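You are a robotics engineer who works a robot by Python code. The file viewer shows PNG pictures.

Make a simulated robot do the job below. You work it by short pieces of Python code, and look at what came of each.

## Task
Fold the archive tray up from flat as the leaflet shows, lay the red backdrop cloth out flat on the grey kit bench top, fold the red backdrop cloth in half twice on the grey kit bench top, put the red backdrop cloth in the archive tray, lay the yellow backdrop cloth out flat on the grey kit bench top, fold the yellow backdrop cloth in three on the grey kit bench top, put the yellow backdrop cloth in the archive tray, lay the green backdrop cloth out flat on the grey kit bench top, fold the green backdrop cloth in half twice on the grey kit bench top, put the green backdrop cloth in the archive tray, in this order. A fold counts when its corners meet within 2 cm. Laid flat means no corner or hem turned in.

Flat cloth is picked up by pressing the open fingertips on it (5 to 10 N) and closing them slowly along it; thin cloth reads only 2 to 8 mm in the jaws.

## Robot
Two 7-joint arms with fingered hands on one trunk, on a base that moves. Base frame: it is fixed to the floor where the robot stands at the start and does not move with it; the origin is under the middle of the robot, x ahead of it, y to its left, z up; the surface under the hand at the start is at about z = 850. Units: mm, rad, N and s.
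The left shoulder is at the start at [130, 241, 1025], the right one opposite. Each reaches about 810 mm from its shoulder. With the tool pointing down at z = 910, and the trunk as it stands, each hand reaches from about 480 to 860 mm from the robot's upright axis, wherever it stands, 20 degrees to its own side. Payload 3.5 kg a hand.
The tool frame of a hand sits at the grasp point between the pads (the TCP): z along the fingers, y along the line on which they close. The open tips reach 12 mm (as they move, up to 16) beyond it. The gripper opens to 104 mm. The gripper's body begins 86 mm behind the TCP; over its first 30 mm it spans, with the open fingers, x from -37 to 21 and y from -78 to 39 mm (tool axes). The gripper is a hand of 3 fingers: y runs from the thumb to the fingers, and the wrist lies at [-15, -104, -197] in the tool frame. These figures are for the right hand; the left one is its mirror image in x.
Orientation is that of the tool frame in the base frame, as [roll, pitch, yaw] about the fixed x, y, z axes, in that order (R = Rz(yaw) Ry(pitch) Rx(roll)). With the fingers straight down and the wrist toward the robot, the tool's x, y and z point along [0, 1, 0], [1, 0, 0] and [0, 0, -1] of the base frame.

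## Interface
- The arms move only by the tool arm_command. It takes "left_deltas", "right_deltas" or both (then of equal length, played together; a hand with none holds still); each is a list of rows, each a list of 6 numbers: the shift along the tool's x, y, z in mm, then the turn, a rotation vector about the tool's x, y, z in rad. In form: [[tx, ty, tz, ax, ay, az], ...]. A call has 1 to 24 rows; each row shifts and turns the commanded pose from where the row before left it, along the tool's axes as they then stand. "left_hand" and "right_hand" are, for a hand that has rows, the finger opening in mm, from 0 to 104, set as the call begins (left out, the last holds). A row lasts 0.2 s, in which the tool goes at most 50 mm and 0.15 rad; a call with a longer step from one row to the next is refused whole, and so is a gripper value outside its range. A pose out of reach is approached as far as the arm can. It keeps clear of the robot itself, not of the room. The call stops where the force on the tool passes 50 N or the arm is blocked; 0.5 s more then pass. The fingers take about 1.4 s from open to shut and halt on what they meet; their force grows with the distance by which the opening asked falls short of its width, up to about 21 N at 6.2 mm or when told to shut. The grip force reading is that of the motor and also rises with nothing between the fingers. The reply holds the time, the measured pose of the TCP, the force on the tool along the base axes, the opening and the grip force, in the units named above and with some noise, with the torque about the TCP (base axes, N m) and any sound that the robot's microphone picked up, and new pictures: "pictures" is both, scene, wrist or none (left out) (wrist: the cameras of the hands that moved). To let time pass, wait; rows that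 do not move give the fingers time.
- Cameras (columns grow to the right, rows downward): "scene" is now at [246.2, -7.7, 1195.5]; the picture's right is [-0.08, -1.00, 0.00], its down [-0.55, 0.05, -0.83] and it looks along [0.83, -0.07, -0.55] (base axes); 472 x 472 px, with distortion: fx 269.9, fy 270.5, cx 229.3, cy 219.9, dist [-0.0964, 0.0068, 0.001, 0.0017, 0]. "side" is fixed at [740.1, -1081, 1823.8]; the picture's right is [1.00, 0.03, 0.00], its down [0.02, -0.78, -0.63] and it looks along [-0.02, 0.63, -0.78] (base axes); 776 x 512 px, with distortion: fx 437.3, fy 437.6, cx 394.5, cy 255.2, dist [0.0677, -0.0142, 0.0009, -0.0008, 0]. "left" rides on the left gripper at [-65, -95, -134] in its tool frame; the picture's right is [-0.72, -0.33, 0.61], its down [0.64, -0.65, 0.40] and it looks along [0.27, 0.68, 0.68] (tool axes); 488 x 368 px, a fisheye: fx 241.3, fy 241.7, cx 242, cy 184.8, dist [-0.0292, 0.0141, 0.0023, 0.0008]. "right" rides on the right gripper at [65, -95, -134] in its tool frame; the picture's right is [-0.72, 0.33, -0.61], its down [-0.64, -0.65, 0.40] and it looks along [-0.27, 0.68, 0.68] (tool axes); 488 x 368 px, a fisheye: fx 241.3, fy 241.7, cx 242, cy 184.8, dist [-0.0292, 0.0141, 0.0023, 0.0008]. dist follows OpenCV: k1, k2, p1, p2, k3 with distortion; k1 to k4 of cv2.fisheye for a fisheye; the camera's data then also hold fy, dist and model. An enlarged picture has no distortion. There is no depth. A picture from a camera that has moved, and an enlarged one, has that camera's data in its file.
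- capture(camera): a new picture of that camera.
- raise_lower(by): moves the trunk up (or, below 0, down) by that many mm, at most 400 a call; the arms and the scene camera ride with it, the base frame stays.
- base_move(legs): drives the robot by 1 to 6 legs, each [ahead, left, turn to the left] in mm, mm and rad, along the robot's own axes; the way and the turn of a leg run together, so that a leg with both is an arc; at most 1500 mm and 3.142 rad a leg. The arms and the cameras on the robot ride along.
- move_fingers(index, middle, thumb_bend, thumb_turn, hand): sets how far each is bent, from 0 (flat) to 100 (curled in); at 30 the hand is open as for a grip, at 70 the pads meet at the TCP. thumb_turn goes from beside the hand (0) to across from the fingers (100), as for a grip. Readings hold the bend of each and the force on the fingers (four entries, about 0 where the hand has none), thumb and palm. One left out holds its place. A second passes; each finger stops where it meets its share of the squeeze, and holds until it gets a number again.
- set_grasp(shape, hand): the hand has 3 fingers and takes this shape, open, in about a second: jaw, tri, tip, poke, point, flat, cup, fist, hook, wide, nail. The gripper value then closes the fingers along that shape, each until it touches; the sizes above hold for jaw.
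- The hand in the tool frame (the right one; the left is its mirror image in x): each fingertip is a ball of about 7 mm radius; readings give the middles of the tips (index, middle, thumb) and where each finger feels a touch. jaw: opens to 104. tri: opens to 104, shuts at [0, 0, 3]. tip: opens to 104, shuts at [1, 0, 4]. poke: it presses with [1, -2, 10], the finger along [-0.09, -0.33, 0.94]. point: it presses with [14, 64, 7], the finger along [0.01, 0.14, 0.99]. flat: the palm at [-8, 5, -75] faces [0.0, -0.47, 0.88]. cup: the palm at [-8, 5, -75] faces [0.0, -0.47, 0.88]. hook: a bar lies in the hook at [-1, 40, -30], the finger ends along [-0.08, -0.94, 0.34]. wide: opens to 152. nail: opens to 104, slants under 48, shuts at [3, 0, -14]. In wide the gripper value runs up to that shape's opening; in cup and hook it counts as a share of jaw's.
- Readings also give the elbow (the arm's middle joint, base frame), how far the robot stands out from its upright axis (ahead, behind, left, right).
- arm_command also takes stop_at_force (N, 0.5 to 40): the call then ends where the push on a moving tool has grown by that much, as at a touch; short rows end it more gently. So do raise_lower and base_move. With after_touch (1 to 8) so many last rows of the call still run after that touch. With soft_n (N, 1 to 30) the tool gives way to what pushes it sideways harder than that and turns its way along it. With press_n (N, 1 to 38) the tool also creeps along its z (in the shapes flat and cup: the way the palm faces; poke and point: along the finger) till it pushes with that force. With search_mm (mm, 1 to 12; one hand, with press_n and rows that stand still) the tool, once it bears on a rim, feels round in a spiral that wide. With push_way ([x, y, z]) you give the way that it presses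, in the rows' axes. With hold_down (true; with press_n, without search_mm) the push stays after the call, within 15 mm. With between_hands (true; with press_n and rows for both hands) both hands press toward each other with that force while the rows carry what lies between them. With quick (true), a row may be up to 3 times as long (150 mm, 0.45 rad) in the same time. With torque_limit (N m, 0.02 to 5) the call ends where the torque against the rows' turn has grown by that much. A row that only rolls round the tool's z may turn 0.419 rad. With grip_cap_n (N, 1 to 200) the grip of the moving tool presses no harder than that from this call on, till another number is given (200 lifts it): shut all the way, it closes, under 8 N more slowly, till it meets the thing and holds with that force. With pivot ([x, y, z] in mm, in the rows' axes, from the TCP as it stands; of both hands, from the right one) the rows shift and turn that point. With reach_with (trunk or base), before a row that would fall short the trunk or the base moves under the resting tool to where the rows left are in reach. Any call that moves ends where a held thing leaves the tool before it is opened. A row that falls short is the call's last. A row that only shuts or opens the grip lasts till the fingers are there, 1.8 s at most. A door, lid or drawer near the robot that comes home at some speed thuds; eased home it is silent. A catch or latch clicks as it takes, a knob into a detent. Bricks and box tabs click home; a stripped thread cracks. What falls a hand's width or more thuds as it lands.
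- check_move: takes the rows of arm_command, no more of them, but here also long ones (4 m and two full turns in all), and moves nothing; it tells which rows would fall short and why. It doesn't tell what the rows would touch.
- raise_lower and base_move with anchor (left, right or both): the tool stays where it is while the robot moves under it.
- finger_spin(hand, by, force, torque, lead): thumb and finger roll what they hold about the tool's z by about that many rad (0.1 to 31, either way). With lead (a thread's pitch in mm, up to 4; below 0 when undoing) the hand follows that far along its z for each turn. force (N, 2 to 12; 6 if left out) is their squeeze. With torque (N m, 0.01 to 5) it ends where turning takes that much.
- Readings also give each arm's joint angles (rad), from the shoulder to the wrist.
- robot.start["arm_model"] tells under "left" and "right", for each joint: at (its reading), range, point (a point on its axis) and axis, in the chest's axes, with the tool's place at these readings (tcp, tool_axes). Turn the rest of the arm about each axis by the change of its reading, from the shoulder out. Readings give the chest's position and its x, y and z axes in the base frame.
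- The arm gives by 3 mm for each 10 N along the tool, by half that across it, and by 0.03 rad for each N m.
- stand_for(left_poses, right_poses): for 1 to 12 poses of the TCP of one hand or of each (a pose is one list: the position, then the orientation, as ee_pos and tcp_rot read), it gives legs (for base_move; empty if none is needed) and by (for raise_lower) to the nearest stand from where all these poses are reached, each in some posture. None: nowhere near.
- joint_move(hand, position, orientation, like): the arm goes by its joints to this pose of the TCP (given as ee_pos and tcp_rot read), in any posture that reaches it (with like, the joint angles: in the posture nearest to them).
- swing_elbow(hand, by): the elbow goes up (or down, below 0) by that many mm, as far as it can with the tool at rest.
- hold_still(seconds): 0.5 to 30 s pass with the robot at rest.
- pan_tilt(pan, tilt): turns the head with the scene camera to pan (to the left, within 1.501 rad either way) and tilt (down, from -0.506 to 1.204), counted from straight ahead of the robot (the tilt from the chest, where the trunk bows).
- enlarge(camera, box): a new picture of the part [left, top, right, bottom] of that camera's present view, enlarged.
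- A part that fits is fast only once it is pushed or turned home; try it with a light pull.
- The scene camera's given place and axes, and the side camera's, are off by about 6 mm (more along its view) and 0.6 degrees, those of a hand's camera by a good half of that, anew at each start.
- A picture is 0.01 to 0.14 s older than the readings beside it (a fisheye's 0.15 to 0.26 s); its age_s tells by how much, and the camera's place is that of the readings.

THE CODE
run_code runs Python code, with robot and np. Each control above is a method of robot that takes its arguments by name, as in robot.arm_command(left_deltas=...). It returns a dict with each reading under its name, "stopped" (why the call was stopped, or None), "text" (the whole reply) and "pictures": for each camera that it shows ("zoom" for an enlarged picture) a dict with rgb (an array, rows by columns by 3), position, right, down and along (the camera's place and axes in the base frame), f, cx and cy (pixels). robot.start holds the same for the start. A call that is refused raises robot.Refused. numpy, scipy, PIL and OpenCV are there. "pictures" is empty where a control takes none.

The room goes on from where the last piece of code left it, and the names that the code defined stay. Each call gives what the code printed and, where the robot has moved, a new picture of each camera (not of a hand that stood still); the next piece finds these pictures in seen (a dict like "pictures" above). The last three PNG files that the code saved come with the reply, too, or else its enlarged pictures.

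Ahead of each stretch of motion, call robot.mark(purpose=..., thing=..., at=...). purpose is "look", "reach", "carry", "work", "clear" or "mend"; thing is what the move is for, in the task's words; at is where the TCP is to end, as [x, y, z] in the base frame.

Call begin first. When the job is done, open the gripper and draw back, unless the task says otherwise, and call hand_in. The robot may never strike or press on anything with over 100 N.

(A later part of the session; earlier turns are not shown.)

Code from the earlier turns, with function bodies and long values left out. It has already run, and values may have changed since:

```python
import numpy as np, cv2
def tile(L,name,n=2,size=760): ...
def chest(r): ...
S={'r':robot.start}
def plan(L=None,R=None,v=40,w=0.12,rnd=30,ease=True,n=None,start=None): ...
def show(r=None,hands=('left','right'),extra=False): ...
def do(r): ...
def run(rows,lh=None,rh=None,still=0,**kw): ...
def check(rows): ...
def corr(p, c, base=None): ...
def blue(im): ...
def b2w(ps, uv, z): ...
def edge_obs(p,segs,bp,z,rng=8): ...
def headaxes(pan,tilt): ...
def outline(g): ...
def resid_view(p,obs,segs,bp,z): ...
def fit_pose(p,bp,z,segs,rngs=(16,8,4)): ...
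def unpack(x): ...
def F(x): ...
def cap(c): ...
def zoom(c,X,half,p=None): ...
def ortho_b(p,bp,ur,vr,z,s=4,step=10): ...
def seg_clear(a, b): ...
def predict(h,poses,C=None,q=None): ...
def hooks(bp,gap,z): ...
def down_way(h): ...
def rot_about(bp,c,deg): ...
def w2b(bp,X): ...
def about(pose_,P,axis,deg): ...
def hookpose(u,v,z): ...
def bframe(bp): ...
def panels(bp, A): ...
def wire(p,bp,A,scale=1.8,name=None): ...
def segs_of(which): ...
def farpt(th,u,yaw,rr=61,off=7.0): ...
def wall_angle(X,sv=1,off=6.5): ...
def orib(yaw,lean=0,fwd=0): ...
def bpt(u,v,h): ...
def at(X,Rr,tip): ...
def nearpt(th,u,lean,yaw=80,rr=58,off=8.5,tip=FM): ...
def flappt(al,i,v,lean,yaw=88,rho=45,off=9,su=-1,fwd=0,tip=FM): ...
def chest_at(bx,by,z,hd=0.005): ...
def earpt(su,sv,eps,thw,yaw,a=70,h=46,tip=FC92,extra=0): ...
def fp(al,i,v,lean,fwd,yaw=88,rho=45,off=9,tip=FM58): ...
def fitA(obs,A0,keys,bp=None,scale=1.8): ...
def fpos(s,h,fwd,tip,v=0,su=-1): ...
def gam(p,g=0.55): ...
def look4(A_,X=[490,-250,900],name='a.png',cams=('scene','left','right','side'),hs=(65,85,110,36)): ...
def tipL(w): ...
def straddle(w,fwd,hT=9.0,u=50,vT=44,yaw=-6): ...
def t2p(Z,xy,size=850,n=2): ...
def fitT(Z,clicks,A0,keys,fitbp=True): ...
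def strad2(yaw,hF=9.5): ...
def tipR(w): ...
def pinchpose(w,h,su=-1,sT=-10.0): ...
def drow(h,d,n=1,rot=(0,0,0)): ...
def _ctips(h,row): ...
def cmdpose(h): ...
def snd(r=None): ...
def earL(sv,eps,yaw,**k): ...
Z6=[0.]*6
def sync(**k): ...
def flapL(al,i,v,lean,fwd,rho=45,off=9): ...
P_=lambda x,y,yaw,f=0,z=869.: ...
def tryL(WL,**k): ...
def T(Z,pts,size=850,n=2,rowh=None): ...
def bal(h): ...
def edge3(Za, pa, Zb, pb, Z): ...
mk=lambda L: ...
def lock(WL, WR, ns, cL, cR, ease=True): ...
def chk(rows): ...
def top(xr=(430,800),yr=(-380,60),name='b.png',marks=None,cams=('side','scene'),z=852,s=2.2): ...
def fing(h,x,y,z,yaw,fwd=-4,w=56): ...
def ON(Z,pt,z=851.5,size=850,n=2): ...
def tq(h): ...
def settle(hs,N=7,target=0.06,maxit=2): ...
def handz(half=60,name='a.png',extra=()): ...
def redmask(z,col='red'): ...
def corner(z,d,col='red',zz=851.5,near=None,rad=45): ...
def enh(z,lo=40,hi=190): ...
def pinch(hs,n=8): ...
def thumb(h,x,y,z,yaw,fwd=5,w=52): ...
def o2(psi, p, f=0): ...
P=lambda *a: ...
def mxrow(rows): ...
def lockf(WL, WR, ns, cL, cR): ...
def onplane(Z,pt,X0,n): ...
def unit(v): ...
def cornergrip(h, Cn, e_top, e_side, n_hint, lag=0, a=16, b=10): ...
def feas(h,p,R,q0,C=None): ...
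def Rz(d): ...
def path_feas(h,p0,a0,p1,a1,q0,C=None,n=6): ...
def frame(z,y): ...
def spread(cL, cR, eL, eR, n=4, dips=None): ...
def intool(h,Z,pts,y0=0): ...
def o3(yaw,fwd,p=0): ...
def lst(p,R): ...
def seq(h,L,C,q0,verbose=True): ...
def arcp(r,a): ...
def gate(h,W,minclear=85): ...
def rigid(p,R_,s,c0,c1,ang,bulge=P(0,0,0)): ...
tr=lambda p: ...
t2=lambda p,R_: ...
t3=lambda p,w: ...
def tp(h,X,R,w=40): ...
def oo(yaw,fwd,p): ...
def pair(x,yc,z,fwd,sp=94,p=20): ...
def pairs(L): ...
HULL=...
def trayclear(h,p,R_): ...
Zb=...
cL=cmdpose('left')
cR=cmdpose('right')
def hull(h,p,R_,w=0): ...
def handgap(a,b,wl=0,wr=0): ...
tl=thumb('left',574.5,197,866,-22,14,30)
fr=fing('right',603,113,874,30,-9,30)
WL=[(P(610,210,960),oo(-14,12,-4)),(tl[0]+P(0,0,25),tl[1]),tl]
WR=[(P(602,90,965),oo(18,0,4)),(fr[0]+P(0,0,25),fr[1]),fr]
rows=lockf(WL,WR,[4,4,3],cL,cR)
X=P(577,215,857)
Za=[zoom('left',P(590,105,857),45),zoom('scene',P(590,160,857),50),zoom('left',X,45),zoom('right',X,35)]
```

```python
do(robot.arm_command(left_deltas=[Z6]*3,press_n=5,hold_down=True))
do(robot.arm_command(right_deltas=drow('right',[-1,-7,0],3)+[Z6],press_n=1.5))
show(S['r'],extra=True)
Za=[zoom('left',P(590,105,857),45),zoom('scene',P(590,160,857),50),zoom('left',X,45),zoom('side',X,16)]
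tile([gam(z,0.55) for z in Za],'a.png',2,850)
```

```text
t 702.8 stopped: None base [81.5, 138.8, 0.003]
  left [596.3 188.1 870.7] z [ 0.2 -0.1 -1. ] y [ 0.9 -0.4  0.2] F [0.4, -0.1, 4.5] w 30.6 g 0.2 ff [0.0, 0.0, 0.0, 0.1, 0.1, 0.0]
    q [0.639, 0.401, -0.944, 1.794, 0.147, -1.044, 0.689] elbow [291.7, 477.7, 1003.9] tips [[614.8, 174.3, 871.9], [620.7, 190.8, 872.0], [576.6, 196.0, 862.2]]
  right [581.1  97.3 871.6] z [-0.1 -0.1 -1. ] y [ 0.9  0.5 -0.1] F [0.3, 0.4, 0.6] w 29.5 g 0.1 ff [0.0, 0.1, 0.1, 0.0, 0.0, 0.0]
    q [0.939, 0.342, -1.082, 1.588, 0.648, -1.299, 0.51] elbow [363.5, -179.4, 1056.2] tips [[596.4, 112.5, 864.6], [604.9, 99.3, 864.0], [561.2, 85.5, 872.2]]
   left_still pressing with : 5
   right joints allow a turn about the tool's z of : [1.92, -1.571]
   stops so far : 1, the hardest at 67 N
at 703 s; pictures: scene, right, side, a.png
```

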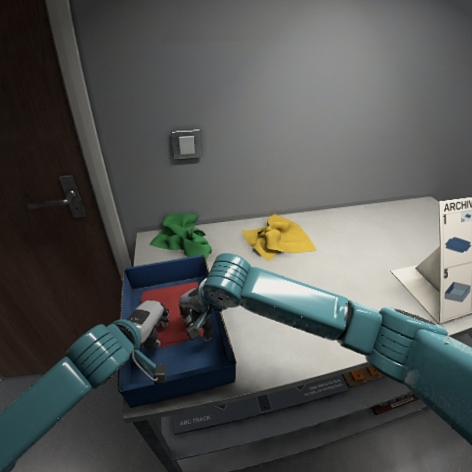

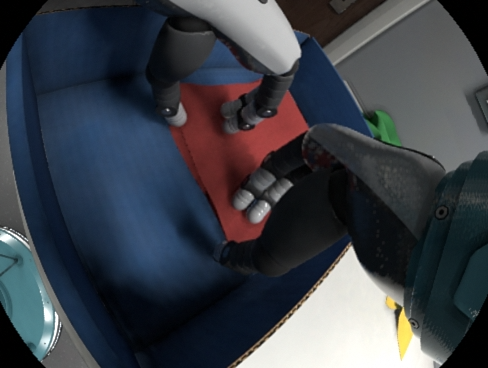

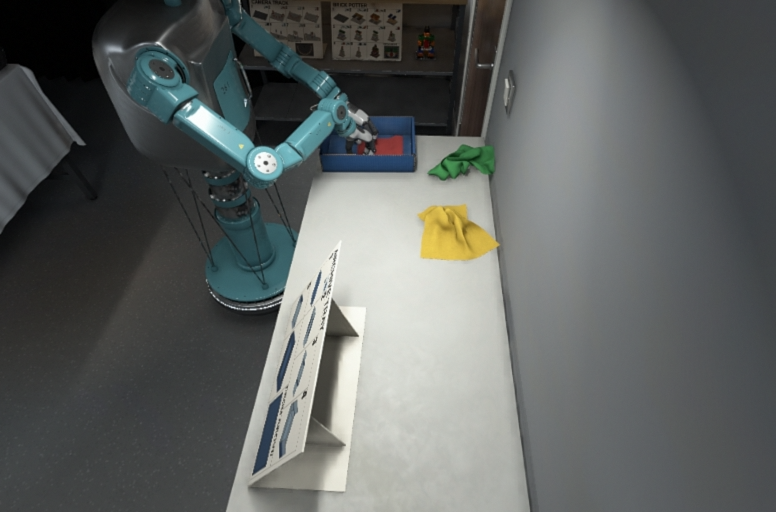

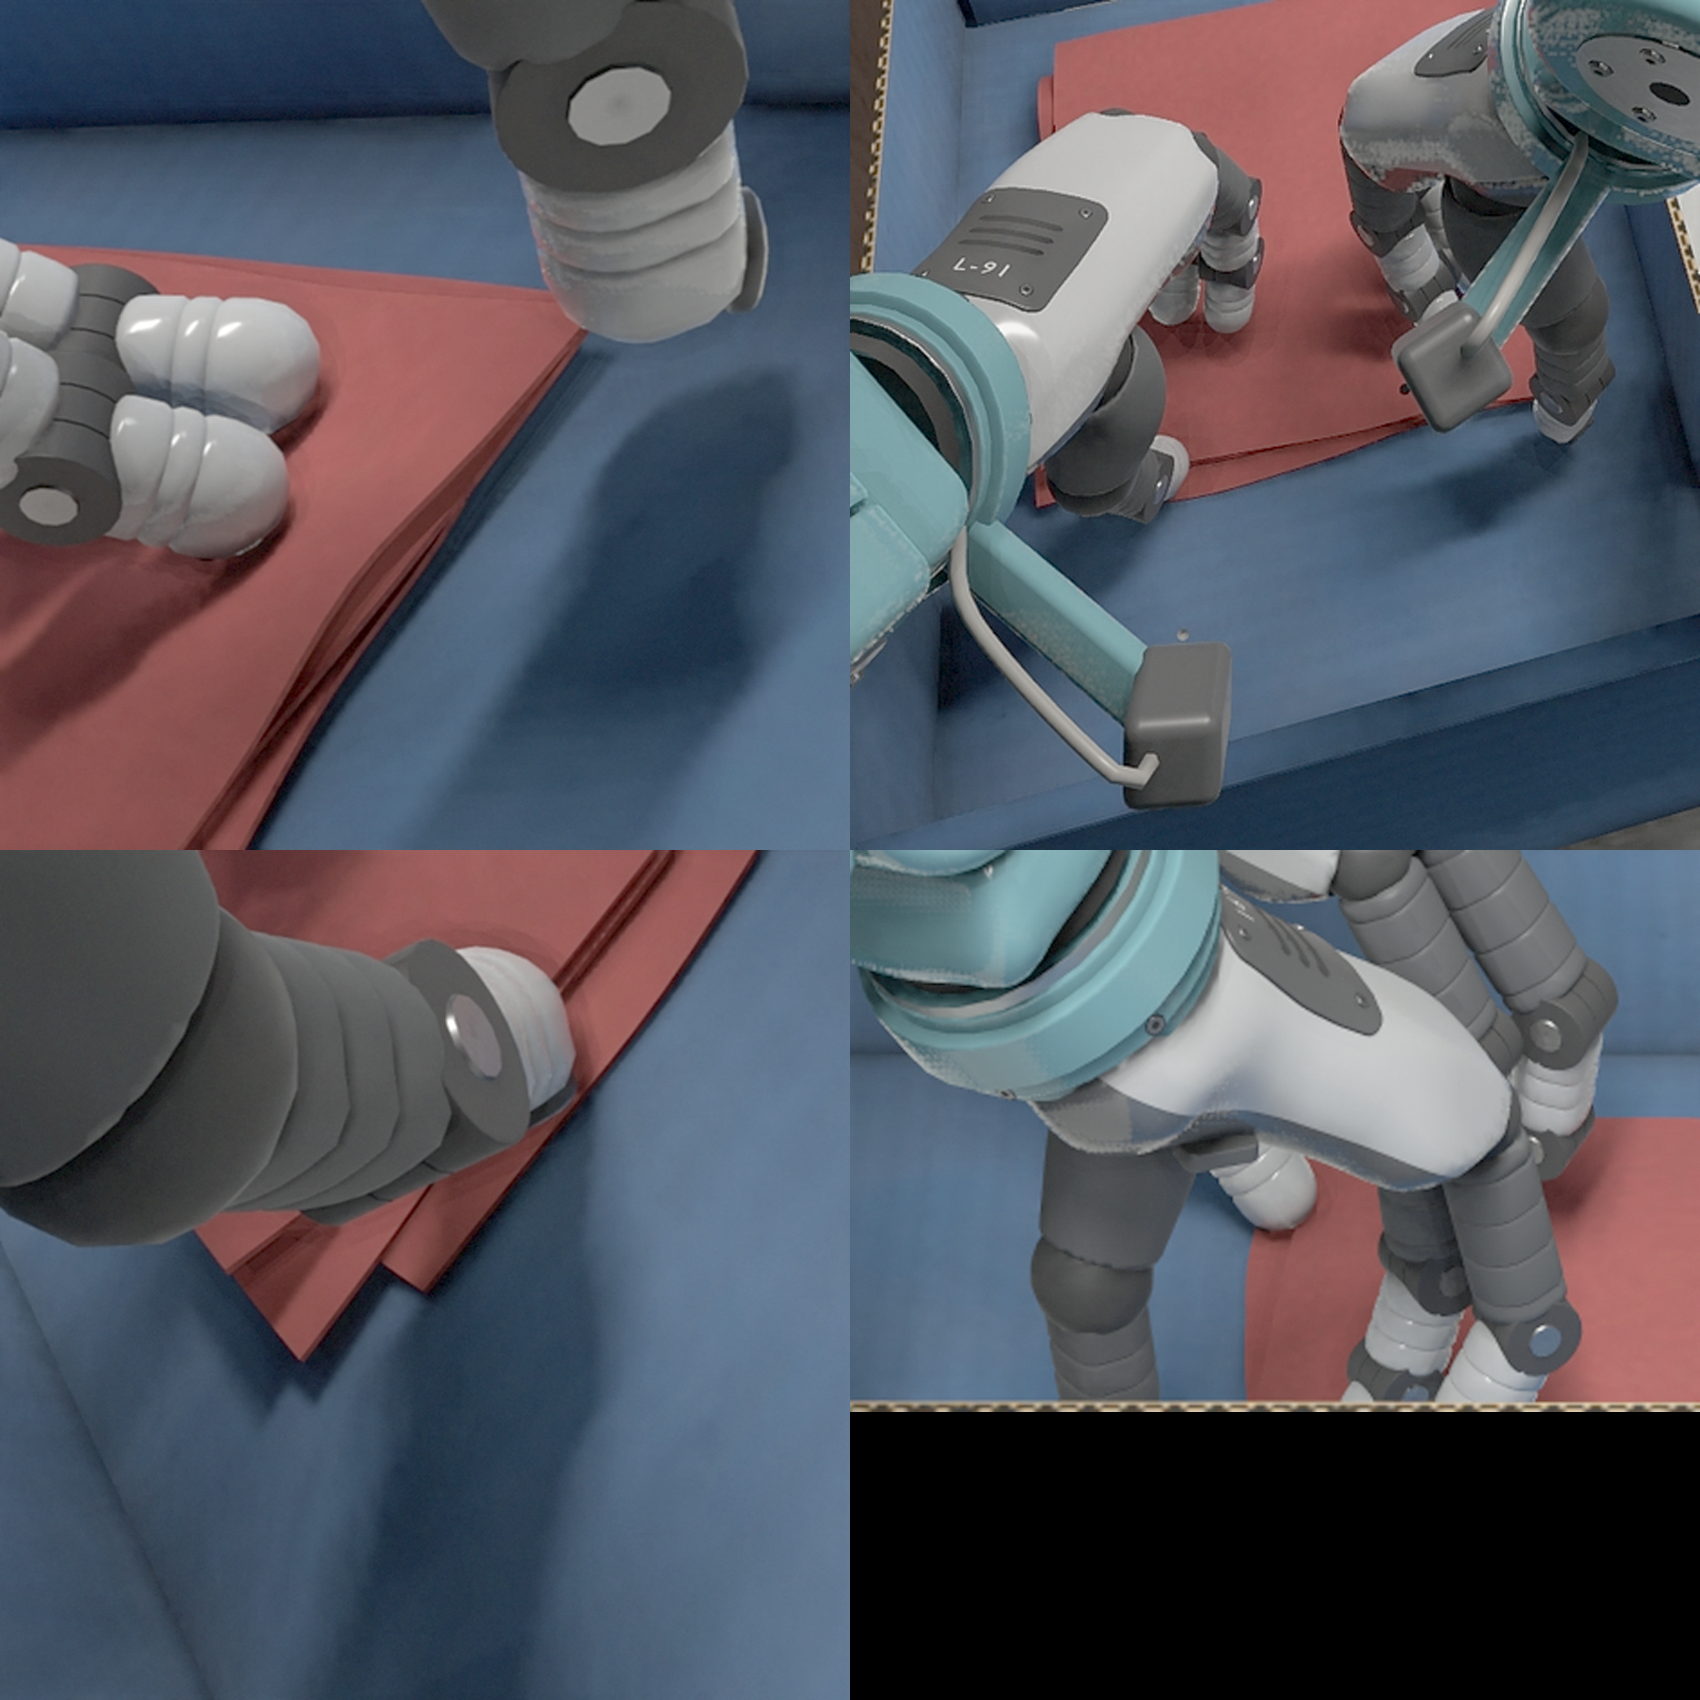

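```python
cL=cmdpose('left');cR=cmdpose('right')
WL=[(cL[0]+P(0,0,12),cL[1]),(P(605,205,965),oo(-14,12,-4)),(P(640,250,1020),o3(0,8,-6))]
WR=[(cR[0]+P(0,0,25),cR[1]),(P(598,85,975),oo(18,0,4)),(P(640,50,1020),o3(0,8,6))]
rows=lockf(WL,WR,[2,4,3],cL,cR)
print([(trayclear('left',*a),trayclear('right',*b),handgap(a,b,30,30)) for a,b in zip(WL,WR)])
if chk(rows):
    robot.mark(purpose='clear',thing='red backdrop cloth',at=[640,250,1020])
    run(rows)
    show(S['r'])
    X=P(577,225,856)
    Za=[zoom('side',X,14),zoom('scene',X,18),zoom('left',X,22),zoom('right',X,22)]
    tile([gam(z,0.6) for z in Za],'a.png',2,850)
    X=P(577,80,856)
    Zb=[zoom('scene',P(650,150,856),60),zoom('scene',X,18),zoom('left',X,22),zoom('right',X,22)]
    tile([gam(z,0.6) for z in Zb],'b.png',2,850)
```

```text
[((27.8, 5, 3), (20.1, 4, 2), (19.3, 9, 9)), ((47.6, 2, 3), (41.9, 2, 2), (39.1, 15, 15)), ((81.9, 2, 3), (81.9, 0, 2), (56.7, 15, 15))]
9 rows [(np.float64(29.9), np.float64(0.1)), (np.float64(26.7), np.float64(0.131))] every row is in reach
left fingertips at the last pose, as now bent (base frame): [[662.0, 244.0, 1020.0], [663.0, 261.0, 1018.0], [618.0, 250.0, 1014.0]]
right fingertips at the last pose, as now bent (base frame): [[662.0, 56.0, 1020.0], [662.0, 39.0, 1018.0], [618.0, 50.0, 1014.0]]
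t 705.4 stopped: None base [81.4, 138.8, 0.003]
  left [ 641.8  248.  1019.9] z [ 0.1 -0.1 -1. ] y [ 1.  -0.   0.1] F [-0.3, -0.1, -0.6] w 30.6 g 0.0 ff [0.0, 0.0, 0.0, 0.0, 0.1, 0.1]
  right [ 639.1   50.3 1021.5] z [ 0.1  0.1 -1. ] y [ 1.  -0.   0.1] F [-0.2, -0.3, -0.3] w 29.3 g 0.2 ff [0.0, 0.1, 0.0, 0.0, 0.0, 0.1]
   left joints allow a turn about the tool's z of : [2.618, -0.698]
   right joints allow a turn about the tool's z of : [0.698, -2.618]
   stops so far : 1, the hardest at 67 N
at 705 s; pictures: scene, right, left, side, a.png, b.png
```

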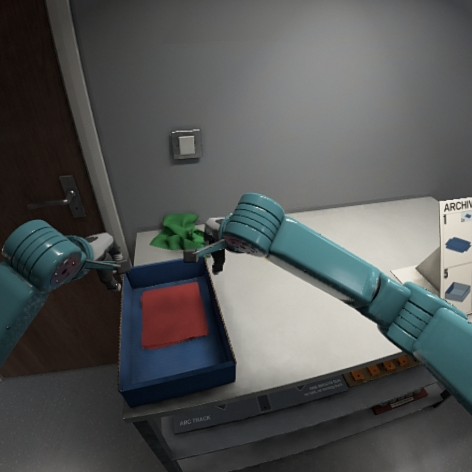

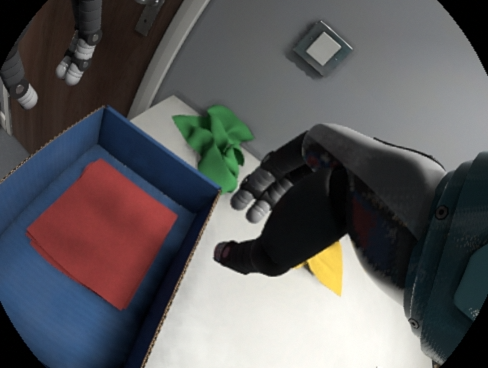

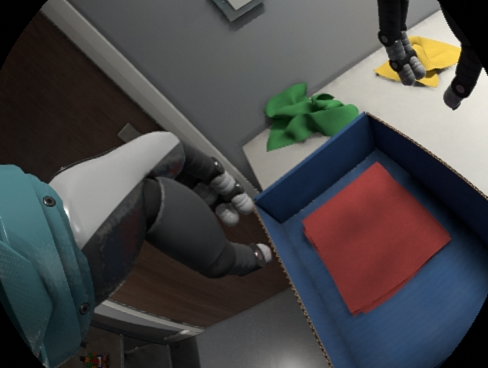

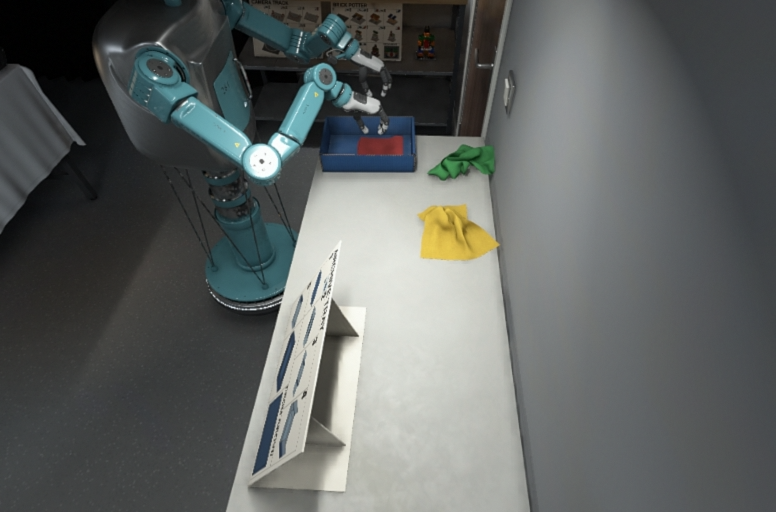

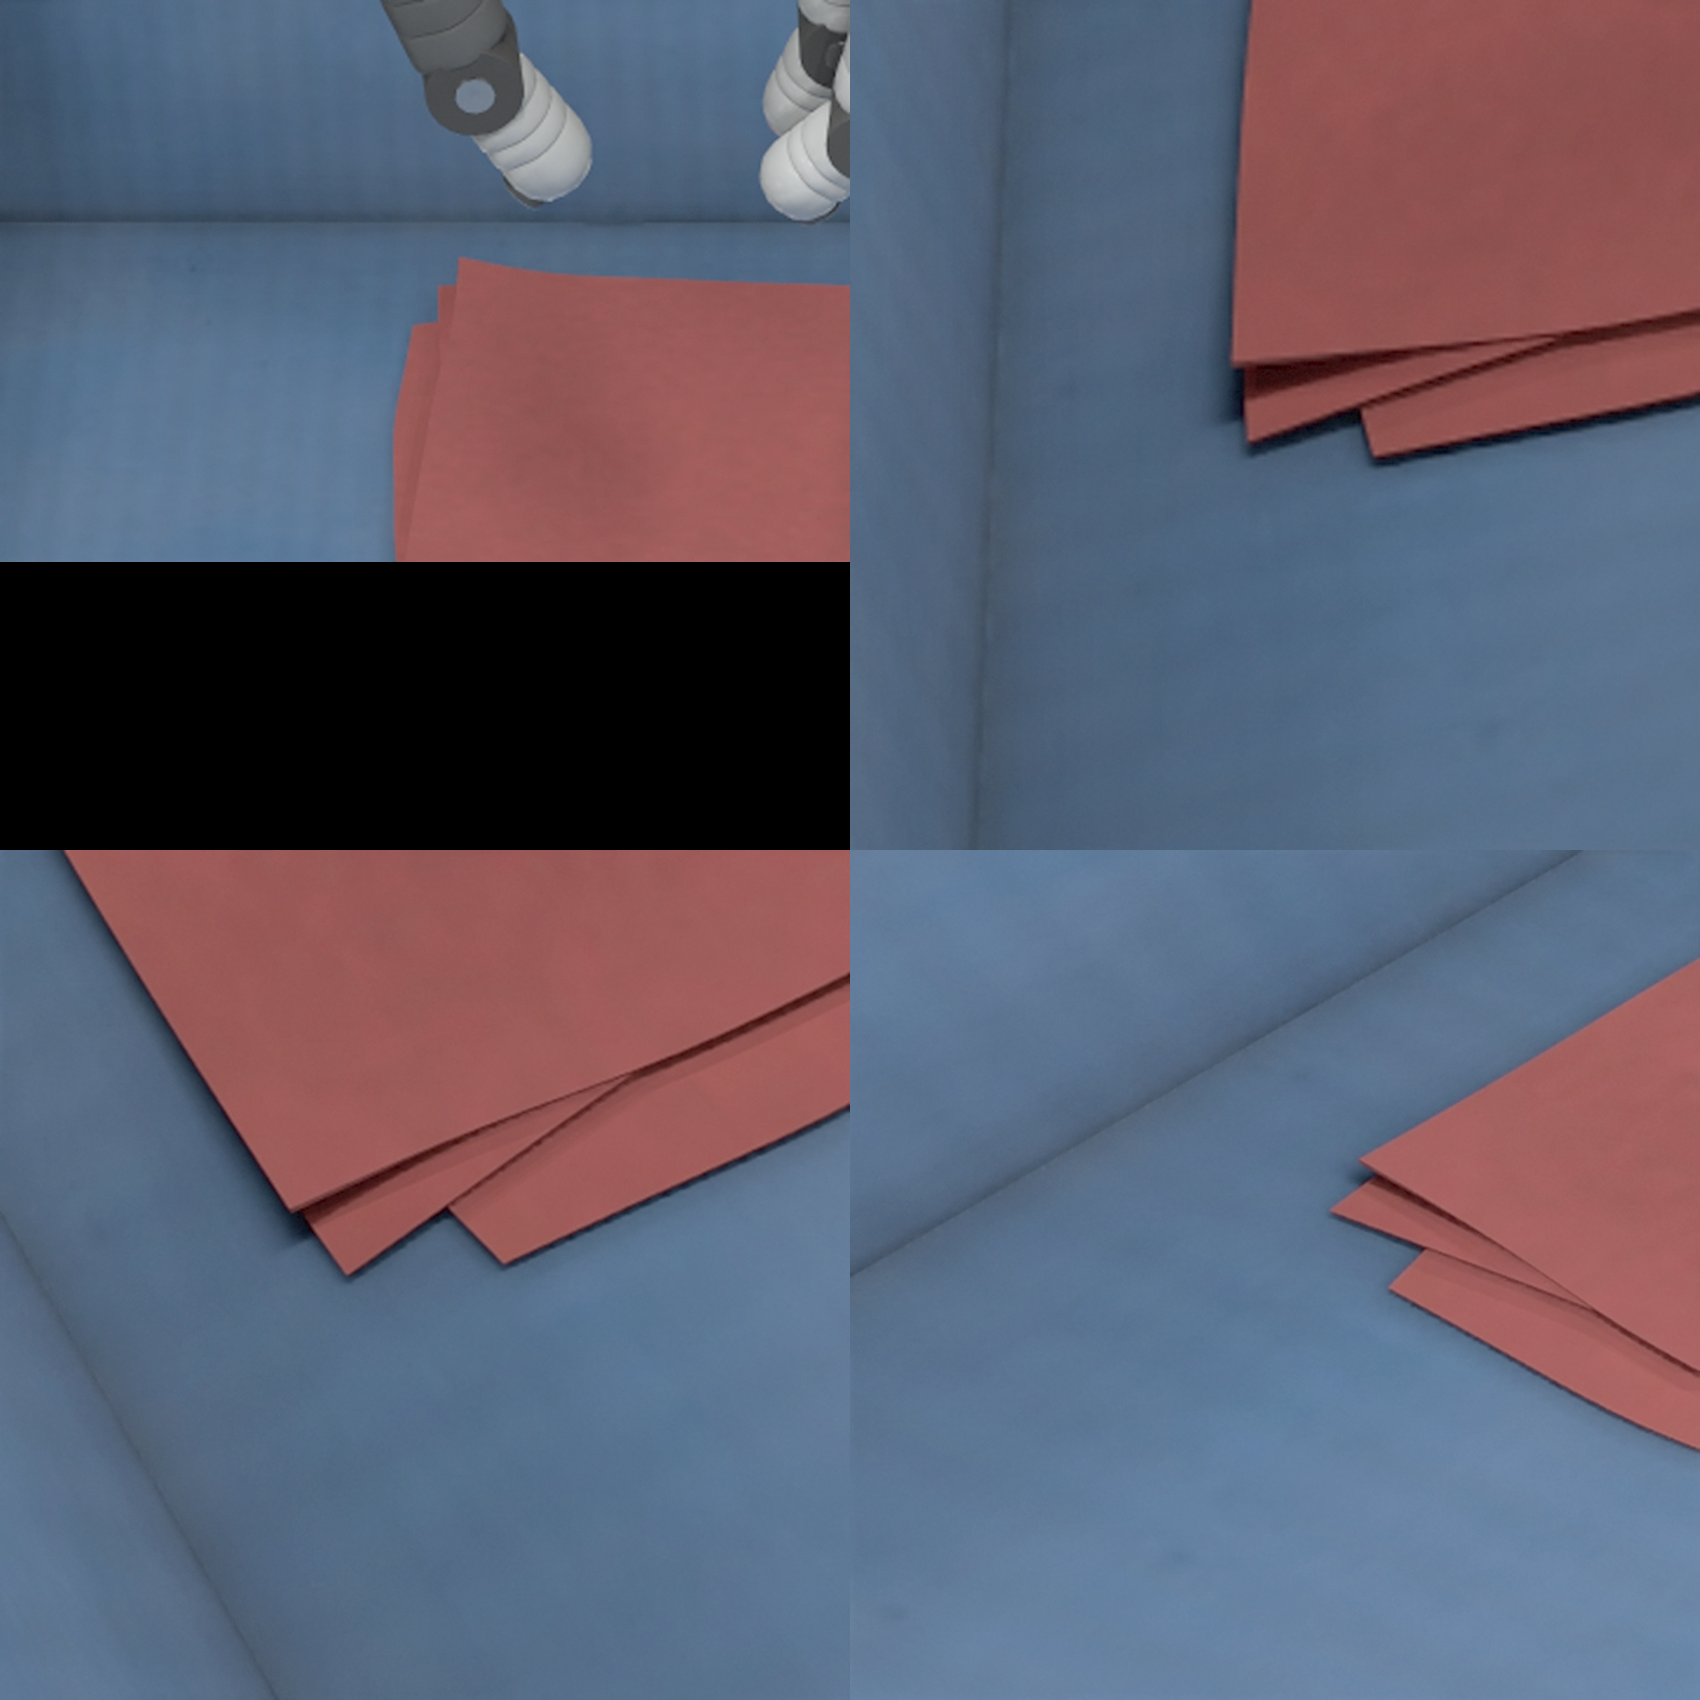

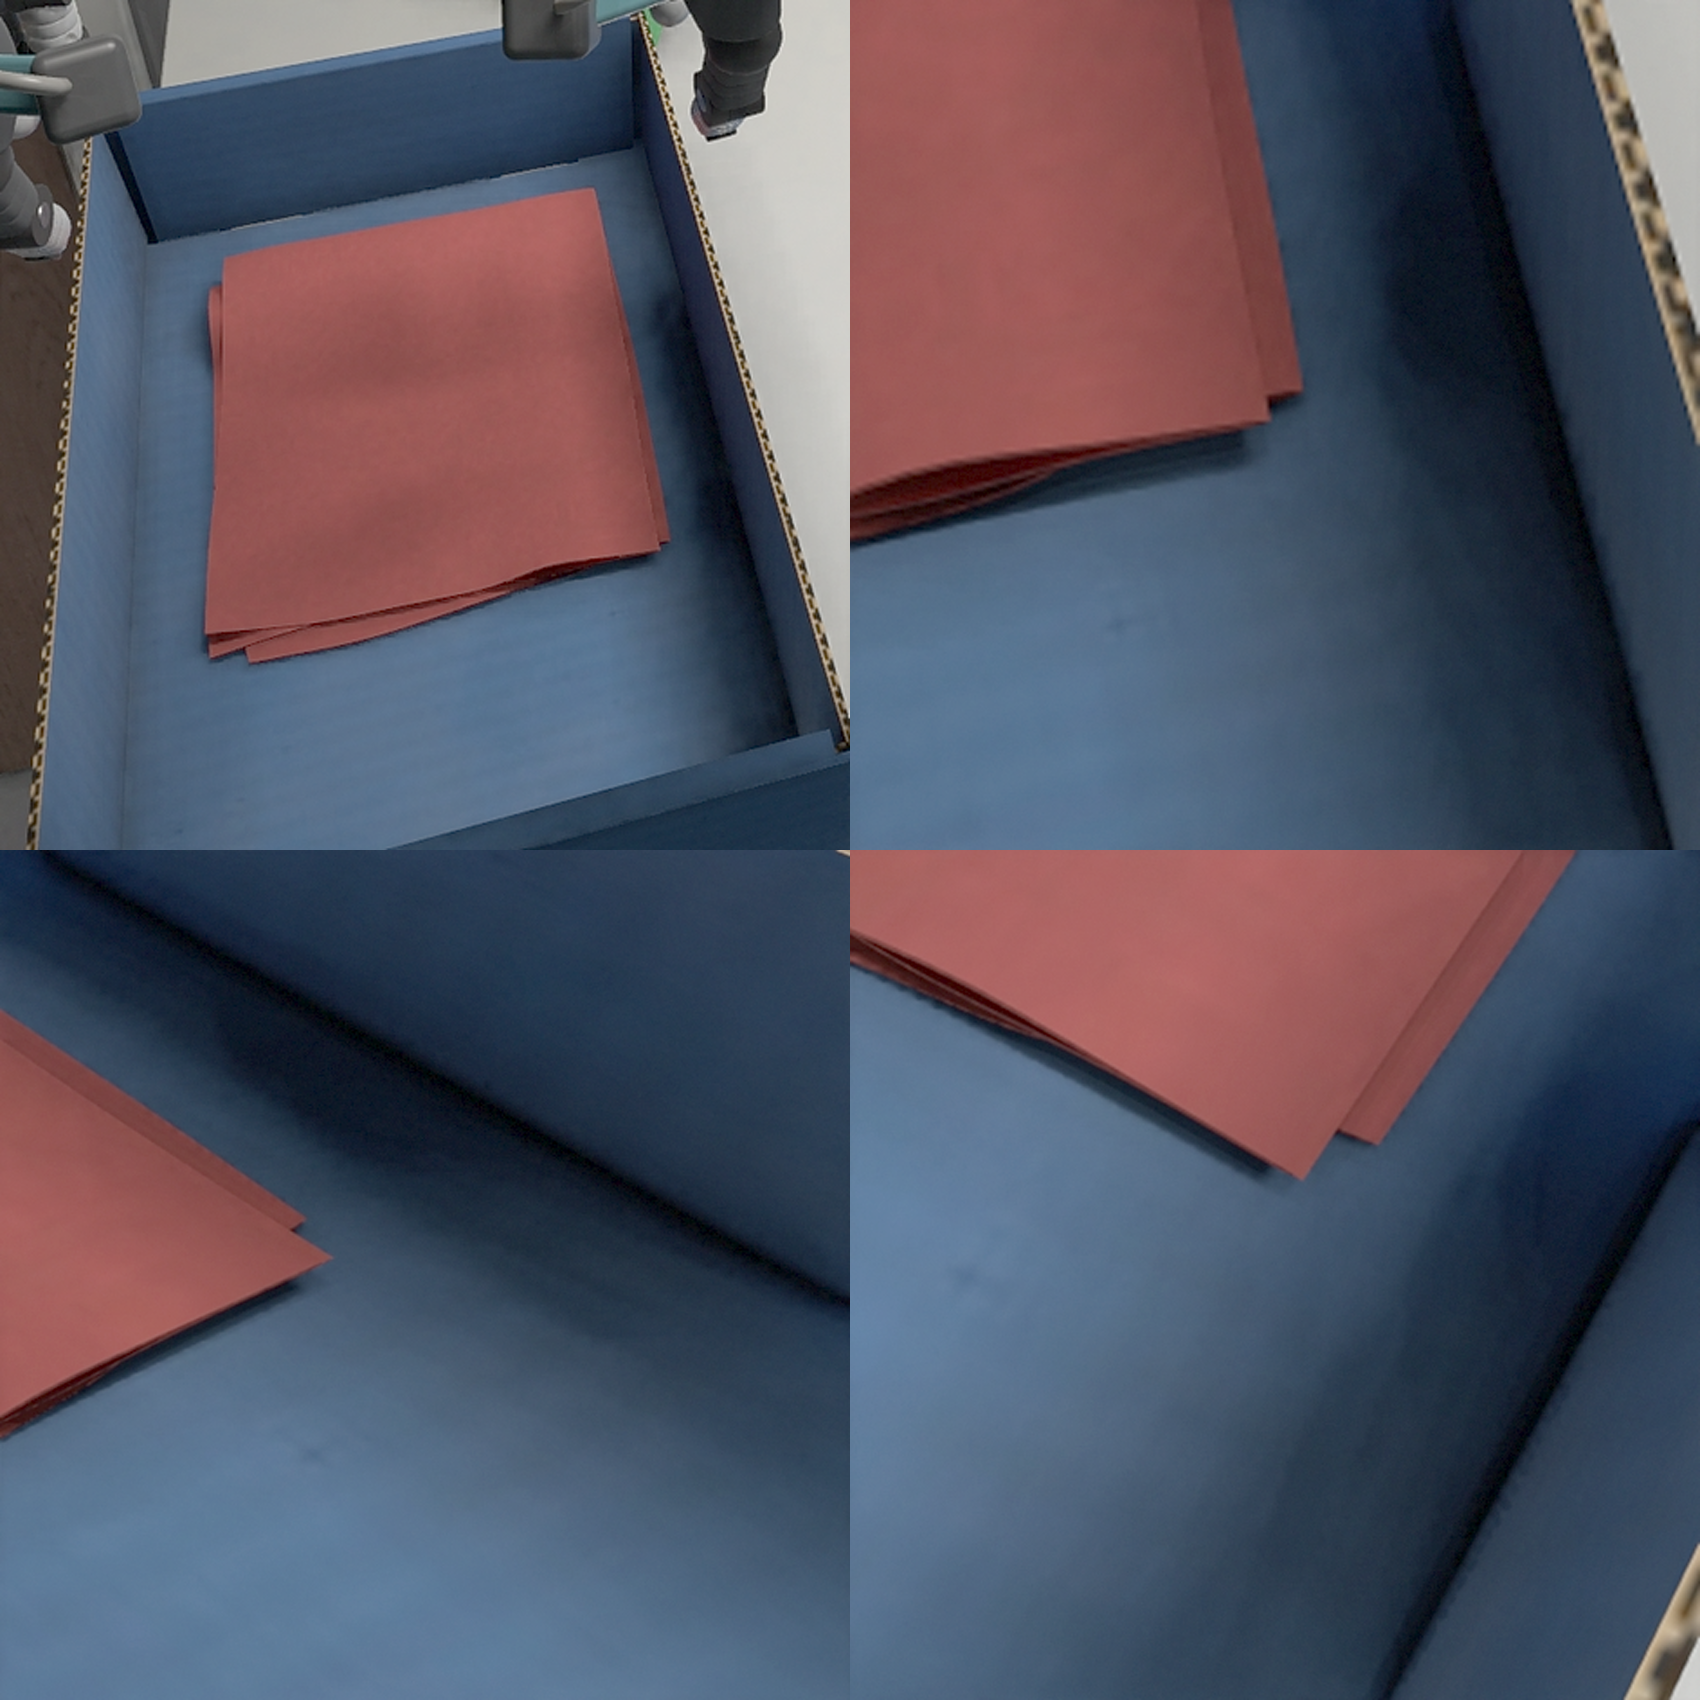

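```python
F1=T(Za,[(1375,457),(505,1264),(1389,1288)])
N1=T(Za,[(1249,442),(348,1275),(1331,1211)])
N2=T(Za,[(1232,360),(291,1212),(1359,1160)])
print([np.linalg.norm(a-b).round(1) for a,b in ((F1,N1),(F1,N2),(N1,N2))])
Ns=T(Zb,[(1269,421),(332,1257),(1302,1179)]);Fs=T(Zb,[(1302,390),(305,1221),(1379,1144)]);print(np.linalg.norm(Ns-Fs))
# yellow geometry from the side camera
Zy=[zoom('side',P(890,-200,860),36)]
for pt in [(166,519),(142,180),(523,98),(785,417),(380,537),(545,537),(640,500),(700,460),(178,400),(200,240),(215,190),(536,220)]: ON(Zy,pt,851)
```

```text
[573.6 217.6 853.4] [1.3 1.3 1.9] [[574.5, 216.8], [572.8, 218.1], [575.7, 219.6]]
[577.8 229.7 854.1] [1.3 1.3 1.9] [[579.1, 229.1], [577.1, 230.4], [580.1, 232.1]]
[582.3 230.1 861.5] [1.2 1.4 1.8] [[588.4, 231.1], [583.0, 231.8], [586.2, 235.8]]
[np.float64(12.8), np.float64(17.2), np.float64(8.6)]
[578.   83.7 857. ] [0.7 0.8 1.1] [[581.8, 82.6], [578.3, 81.4], [580.0, 84.1]]
[583.7  79.4 851.7] [0.8 1.1 1. ] [[584.5, 78.6], [582.7, 79.5], [584.7, 79.9]]
8.901813355256003
[ 789.9 -308.3  851. ]
[ 781.9 -138.5  851. ]
[935.1 -88.9 851. ]
[1019.9 -254.   851. ]
[ 867.  -314.5  851. ]
[ 926.5 -313.   851. ]
[ 962.4 -294.9  851. ]
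[ 986.2 -275.5  851. ]
[ 794.8 -251.6  851. ]
[ 804.2 -170.1  851. ]
[ 810.5 -143.2  851. ]
[ 935.2 -156.1  851. ]
at 705 s; pictures: 2722_zoom.png
```

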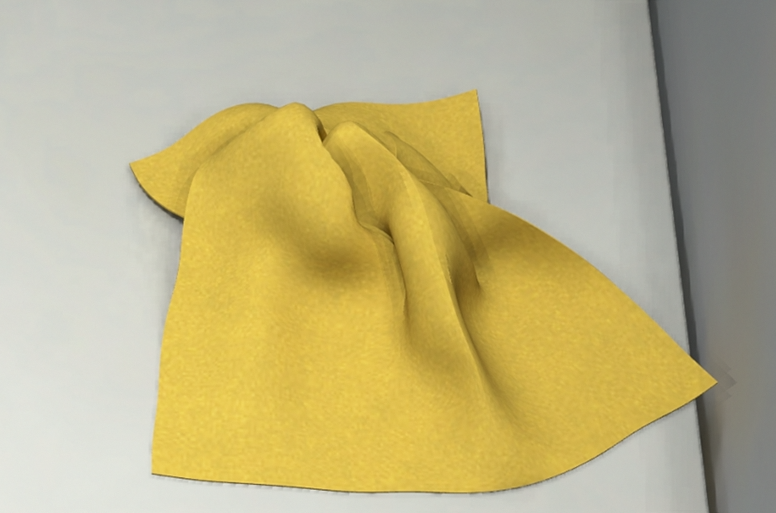

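```python
def fs(o): return [tuple(float(v) for v in x) for x in o]
def dragpath(h,p0,p1,yaw0,dyaw,n=6,fwd=-7,w=30,z=858):
    W=[]
    L_=np.linalg.norm(P(*p1)-P(*p0))
    th=lambda s:2*np.arctan(1.26*np.exp(-s/160))
    for s in np.linspace(0,1,n+1):
        k=(th(0)-th(s*L_))/(th(0)-th(L_));q=P(*p0)*(1-s)+P(*p1)*s
        W.append(fing(h,q[0],q[1],z,yaw0+dyaw*k,fwd,w))
    return W
print(S['r']['chest'] if 'chest' in S['r'] else [k for k in S['r'] if 'chest' in k], chest(S['r'])[0])
for h,yaw0 in (('right',45),('right',60),('left',20),('left',35)):
  for bx,by,cz in ((150,-60,1242),(150,-120,1242),(150,-120,1160),(150,-190,1160),(100,-120,1160),(150,-190,1242)):
    W=dragpath(h,(890,-275),(560,-190),yaw0,-92,3)
    print(h,yaw0,(bx,by,cz),fs(seq(h,W,chest_at(bx,by,cz),S['r'][h+'_joint angles'])))
```

```text
['chest position', 'chest axes'] [ 114.1  138.2 1242.3]
right 45 (150, -60, 1242) [(32.0, 0.15, 0.17, 4.0, 142.0), (42.0, 0.21, 0.03, 4.0, 212.0), (77.0, 0.42, 0.03, 4.0, 311.0), (0.0, 0.0, 0.03, 6.0, 144.0)]
right 45 (150, -120, 1242) [(31.0, 0.14, 0.17, 4.0, 122.0), (38.0, 0.19, 0.03, 4.0, 202.0), (67.0, 0.37, 0.03, 2.0, 288.0), (0.0, 0.0, 0.03, 6.0, 130.0)]
right 45 (150, -120, 1160) [(9.0, 0.05, 0.17, 4.0, 118.0), (0.0, 0.0, 0.37, 6.0, 111.0), (0.0, 0.0, 0.03, 6.0, 210.0), (12.0, 0.09, 0.03, 2.0, 302.0)]
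right 45 (150, -190, 1160) [(12.0, 0.06, 0.17, 4.0, 91.0), (0.0, 0.0, 0.38, 2.0, 82.0), (0.0, 0.0, 0.03, 6.0, 172.0), (21.0, 0.16, 0.03, 2.0, 248.0)]
right 45 (100, -120, 1160) [(34.0, 0.17, 0.17, 4.0, 121.0), (0.0, 0.0, 0.51, 2.0, 130.0), (0.0, 0.0, 0.06, 6.0, 168.0), (11.0, 0.08, 0.03, 2.0, 304.0)]
right 45 (150, -190, 1242) [(34.0, 0.15, 0.17, 4.0, 96.0), (0.0, 0.0, 0.37, 2.0, 123.0), (0.0, 0.0, 0.23, 2.0, 181.0), (0.0, 0.0, 0.03, 6.0, 257.0)]
right 60 (150, -60, 1242) [(42.0, 0.2, 0.17, 4.0, 136.0), (38.0, 0.19, 0.03, 4.0, 187.0), (84.0, 0.46, 0.03, 4.0, 287.0), (0.0, 0.0, 0.03, 6.0, 163.0)]
right 60 (150, -120, 1242) [(41.0, 0.19, 0.17, 4.0, 114.0), (36.0, 0.18, 0.03, 4.0, 178.0), (75.0, 0.41, 0.03, 4.0, 282.0), (0.0, 0.0, 0.03, 6.0, 130.0)]
right 60 (150, -120, 1160) [(20.0, 0.1, 0.17, 4.0, 110.0), (52.0, 0.29, 0.03, 4.0, 178.0), (92.0, 0.51, 0.03, 2.0, 266.0), (0.0, 0.0, 0.03, 6.0, 78.0)]
right 60 (150, -190, 1160) [(21.0, 0.11, 0.17, 4.0, 83.0), (0.0, 0.0, 0.4, 2.0, 77.0), (0.0, 0.0, 0.06, 6.0, 133.0), (11.0, 0.08, 0.03, 2.0, 246.0)]
right 60 (100, -120, 1160) [(45.0, 0.22, 0.17, 4.0, 113.0), (31.0, 0.16, 0.03, 4.0, 178.0), (72.0, 0.4, 0.03, 4.0, 275.0), (0.0, 0.0, 0.03, 6.0, 109.0)]
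right 60 (150, -190, 1242) [(44.0, 0.2, 0.17, 4.0, 88.0), (29.0, 0.14, 0.03, 4.0, 164.0), (0.0, 0.0, 0.33, 6.0, 145.0), (0.0, 0.0, 0.03, 6.0, 208.0)]
left 20 (150, -60, 1242) [(124.0, 0.43, 0.03, 2.0, 337.0), (37.0, 0.15, 0.03, 2.0, 324.0), (0.0, 0.0, 0.24, 2.0, 319.0), (0.0, 0.0, 0.49, 2.0, 314.0)]
left 20 (150, -120, 1242) [(97.0, 0.35, 0.03, 2.0, 301.0), (13.0, 0.05, 0.03, 2.0, 302.0), (0.0, 0.0, 0.46, 2.0, 319.0), (0.0, 0.0, 0.68, 2.0, 314.0)]
left 20 (150, -120, 1160) [(70.0, 0.31, 0.03, 2.0, 293.0), (0.0, 0.0, 0.12, 2.0, 292.0), (0.0, 0.0, 0.53, 2.0, 319.0), (0.0, 0.0, 0.62, 4.0, 314.0)]
left 20 (150, -190, 1160) [(45.0, 0.21, 0.03, 2.0, 263.0), (0.0, 0.0, 0.42, 2.0, 292.0), (0.0, 0.0, 0.75, 2.0, 319.0), (0.0, 0.0, 0.47, 4.0, 314.0)]
left 20 (100, -120, 1160) [(96.0, 0.38, 0.03, 2.0, 302.0), (14.0, 0.07, 0.03, 2.0, 303.0), (0.0, 0.0, 0.45, 2.0, 319.0), (0.0, 0.0, 0.69, 2.0, 314.0)]
left 20 (150, -190, 1242) [(71.0, 0.27, 0.03, 2.0, 267.0), (0.0, 0.0, 0.25, 2.0, 292.0), (0.0, 0.0, 0.68, 2.0, 319.0), (0.0, 0.0, 0.68, 4.0, 314.0)]
left 35 (150, -60, 1242) [(134.0, 0.49, 0.03, 2.0, 334.0), (42.0, 0.17, 0.03, 2.0, 314.0), (0.0, 0.0, 0.22, 2.0, 310.0), (0.0, 0.0, 0.47, 2.0, 310.0)]
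left 35 (150, -120, 1242) [(107.0, 0.41, 0.03, 2.0, 295.0), (17.0, 0.08, 0.03, 2.0, 284.0), (0.0, 0.0, 0.44, 2.0, 310.0), (0.0, 0.0, 0.66, 2.0, 310.0)]
left 35 (150, -120, 1160) [(81.0, 0.36, 0.03, 2.0, 287.0), (0.0, 0.0, 0.03, 2.0, 266.0), (0.0, 0.0, 0.5, 2.0, 310.0), (0.0, 0.0, 0.55, 4.0, 310.0)]
left 35 (150, -190, 1160) [(55.0, 0.26, 0.03, 2.0, 253.0), (0.0, 0.0, 0.35, 2.0, 266.0), (0.0, 0.0, 0.72, 2.0, 310.0), (0.0, 0.0, 0.39, 4.0, 310.0)]
left 35 (100, -120, 1160) [(106.0, 0.43, 0.03, 2.0, 295.0), (18.0, 0.09, 0.03, 2.0, 285.0), (0.0, 0.0, 0.44, 2.0, 310.0), (0.0, 0.0, 0.68, 2.0, 310.0)]
left 35 (150, -190, 1242) [(80.0, 0.32, 0.03, 2.0, 258.0), (0.0, 0.0, 0.18, 2.0, 266.0), (0.0, 0.0, 0.66, 2.0, 310.0), (0.0, 0.0, 0.6, 4.0, 310.0)]
at 705 s; pictures: none, as the robot has not moved
```

```python
q0=[0.7,0.5,-1.0,1.2,-0.1,-0.8,0.9]
for bx,by,cz in ((150,-120,1242),(165,-120,1242),(150,-120,1200)):
  for yaw0 in (15,30):
    W=[fing('right',880,-273,858,yaw0,-3,104),fing('right',800,-285,858,yaw0-28,-3,104),fing('right',720,-280,858,yaw0-55,-3,104),fing('right',660,-245,858,yaw0-75,-3,104),fing('right',620,-205,858,yaw0-90,-3,104)]
    print(yaw0,(bx,by,cz),fs(seq('right',W,chest_at(bx,by,cz),q0)))
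print({k:v for k,v in S['r'].items() if 'stands' in k or 'base' in k})
Zy=[zoom('side',P(890,-200,860),36),zoom('left',P(890,-200,860),45),zoom('right',P(850,-260,860),50),zoom('scene',P(890,-200,860),45)]
tile([gam(z,1.0) for z in Zy],'a.png',2,850)
```

```text
15 (150, -120, 1242) [(0.0, 0.0, 0.62, 2.0, 101.0), (0.0, 0.0, 0.6, 6.0, 122.0), (0.0, 0.0, 0.21, 6.0, 160.0), (0.0, 0.0, 0.03, 6.0, 239.0), (11.0, 0.07, 0.03, 2.0, 293.0)]
30 (150, -120, 1242) [(0.0, 0.0, 0.56, 4.0, 94.0), (0.0, 0.0, 0.64, 2.0, 116.0), (0.0, 0.0, 0.34, 6.0, 176.0), (0.0, 0.0, 0.11, 6.0, 226.0), (0.0, 0.0, 0.03, 6.0, 292.0)]
15 (165, -120, 1242) [(0.0, 0.0, 0.69, 2.0, 86.0), (0.0, 0.0, 0.57, 6.0, 110.0), (0.0, 0.0, 0.17, 6.0, 145.0), (0.0, 0.0, 0.03, 6.0, 246.0), (12.0, 0.08, 0.03, 6.0, 293.0)]
30 (165, -120, 1242) [(0.0, 0.0, 0.66, 2.0, 78.0), (0.0, 0.0, 0.67, 6.0, 103.0), (0.0, 0.0, 0.3, 6.0, 156.0), (0.0, 0.0, 0.05, 6.0, 203.0), (0.0, 0.0, 0.03, 6.0, 295.0)]
15 (150, -120, 1200) [(0.0, 0.0, 0.7, 2.0, 77.0), (0.0, 0.0, 0.47, 6.0, 94.0), (0.0, 0.0, 0.06, 6.0, 123.0), (0.0, 0.0, 0.03, 6.0, 274.0), (23.0, 0.17, 0.03, 2.0, 284.0)]
30 (150, -120, 1200) [(0.0, 0.0, 0.69, 2.0, 69.0), (0.0, 0.0, 0.57, 6.0, 87.0), (0.0, 0.0, 0.18, 6.0, 125.0), (0.0, 0.0, 0.03, 6.0, 234.0), (10.0, 0.07, 0.03, 2.0, 290.0)]
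{'stands out': [619.0, 240.0, 401.0, 413.0]}
at 705 s; pictures: a.png
```

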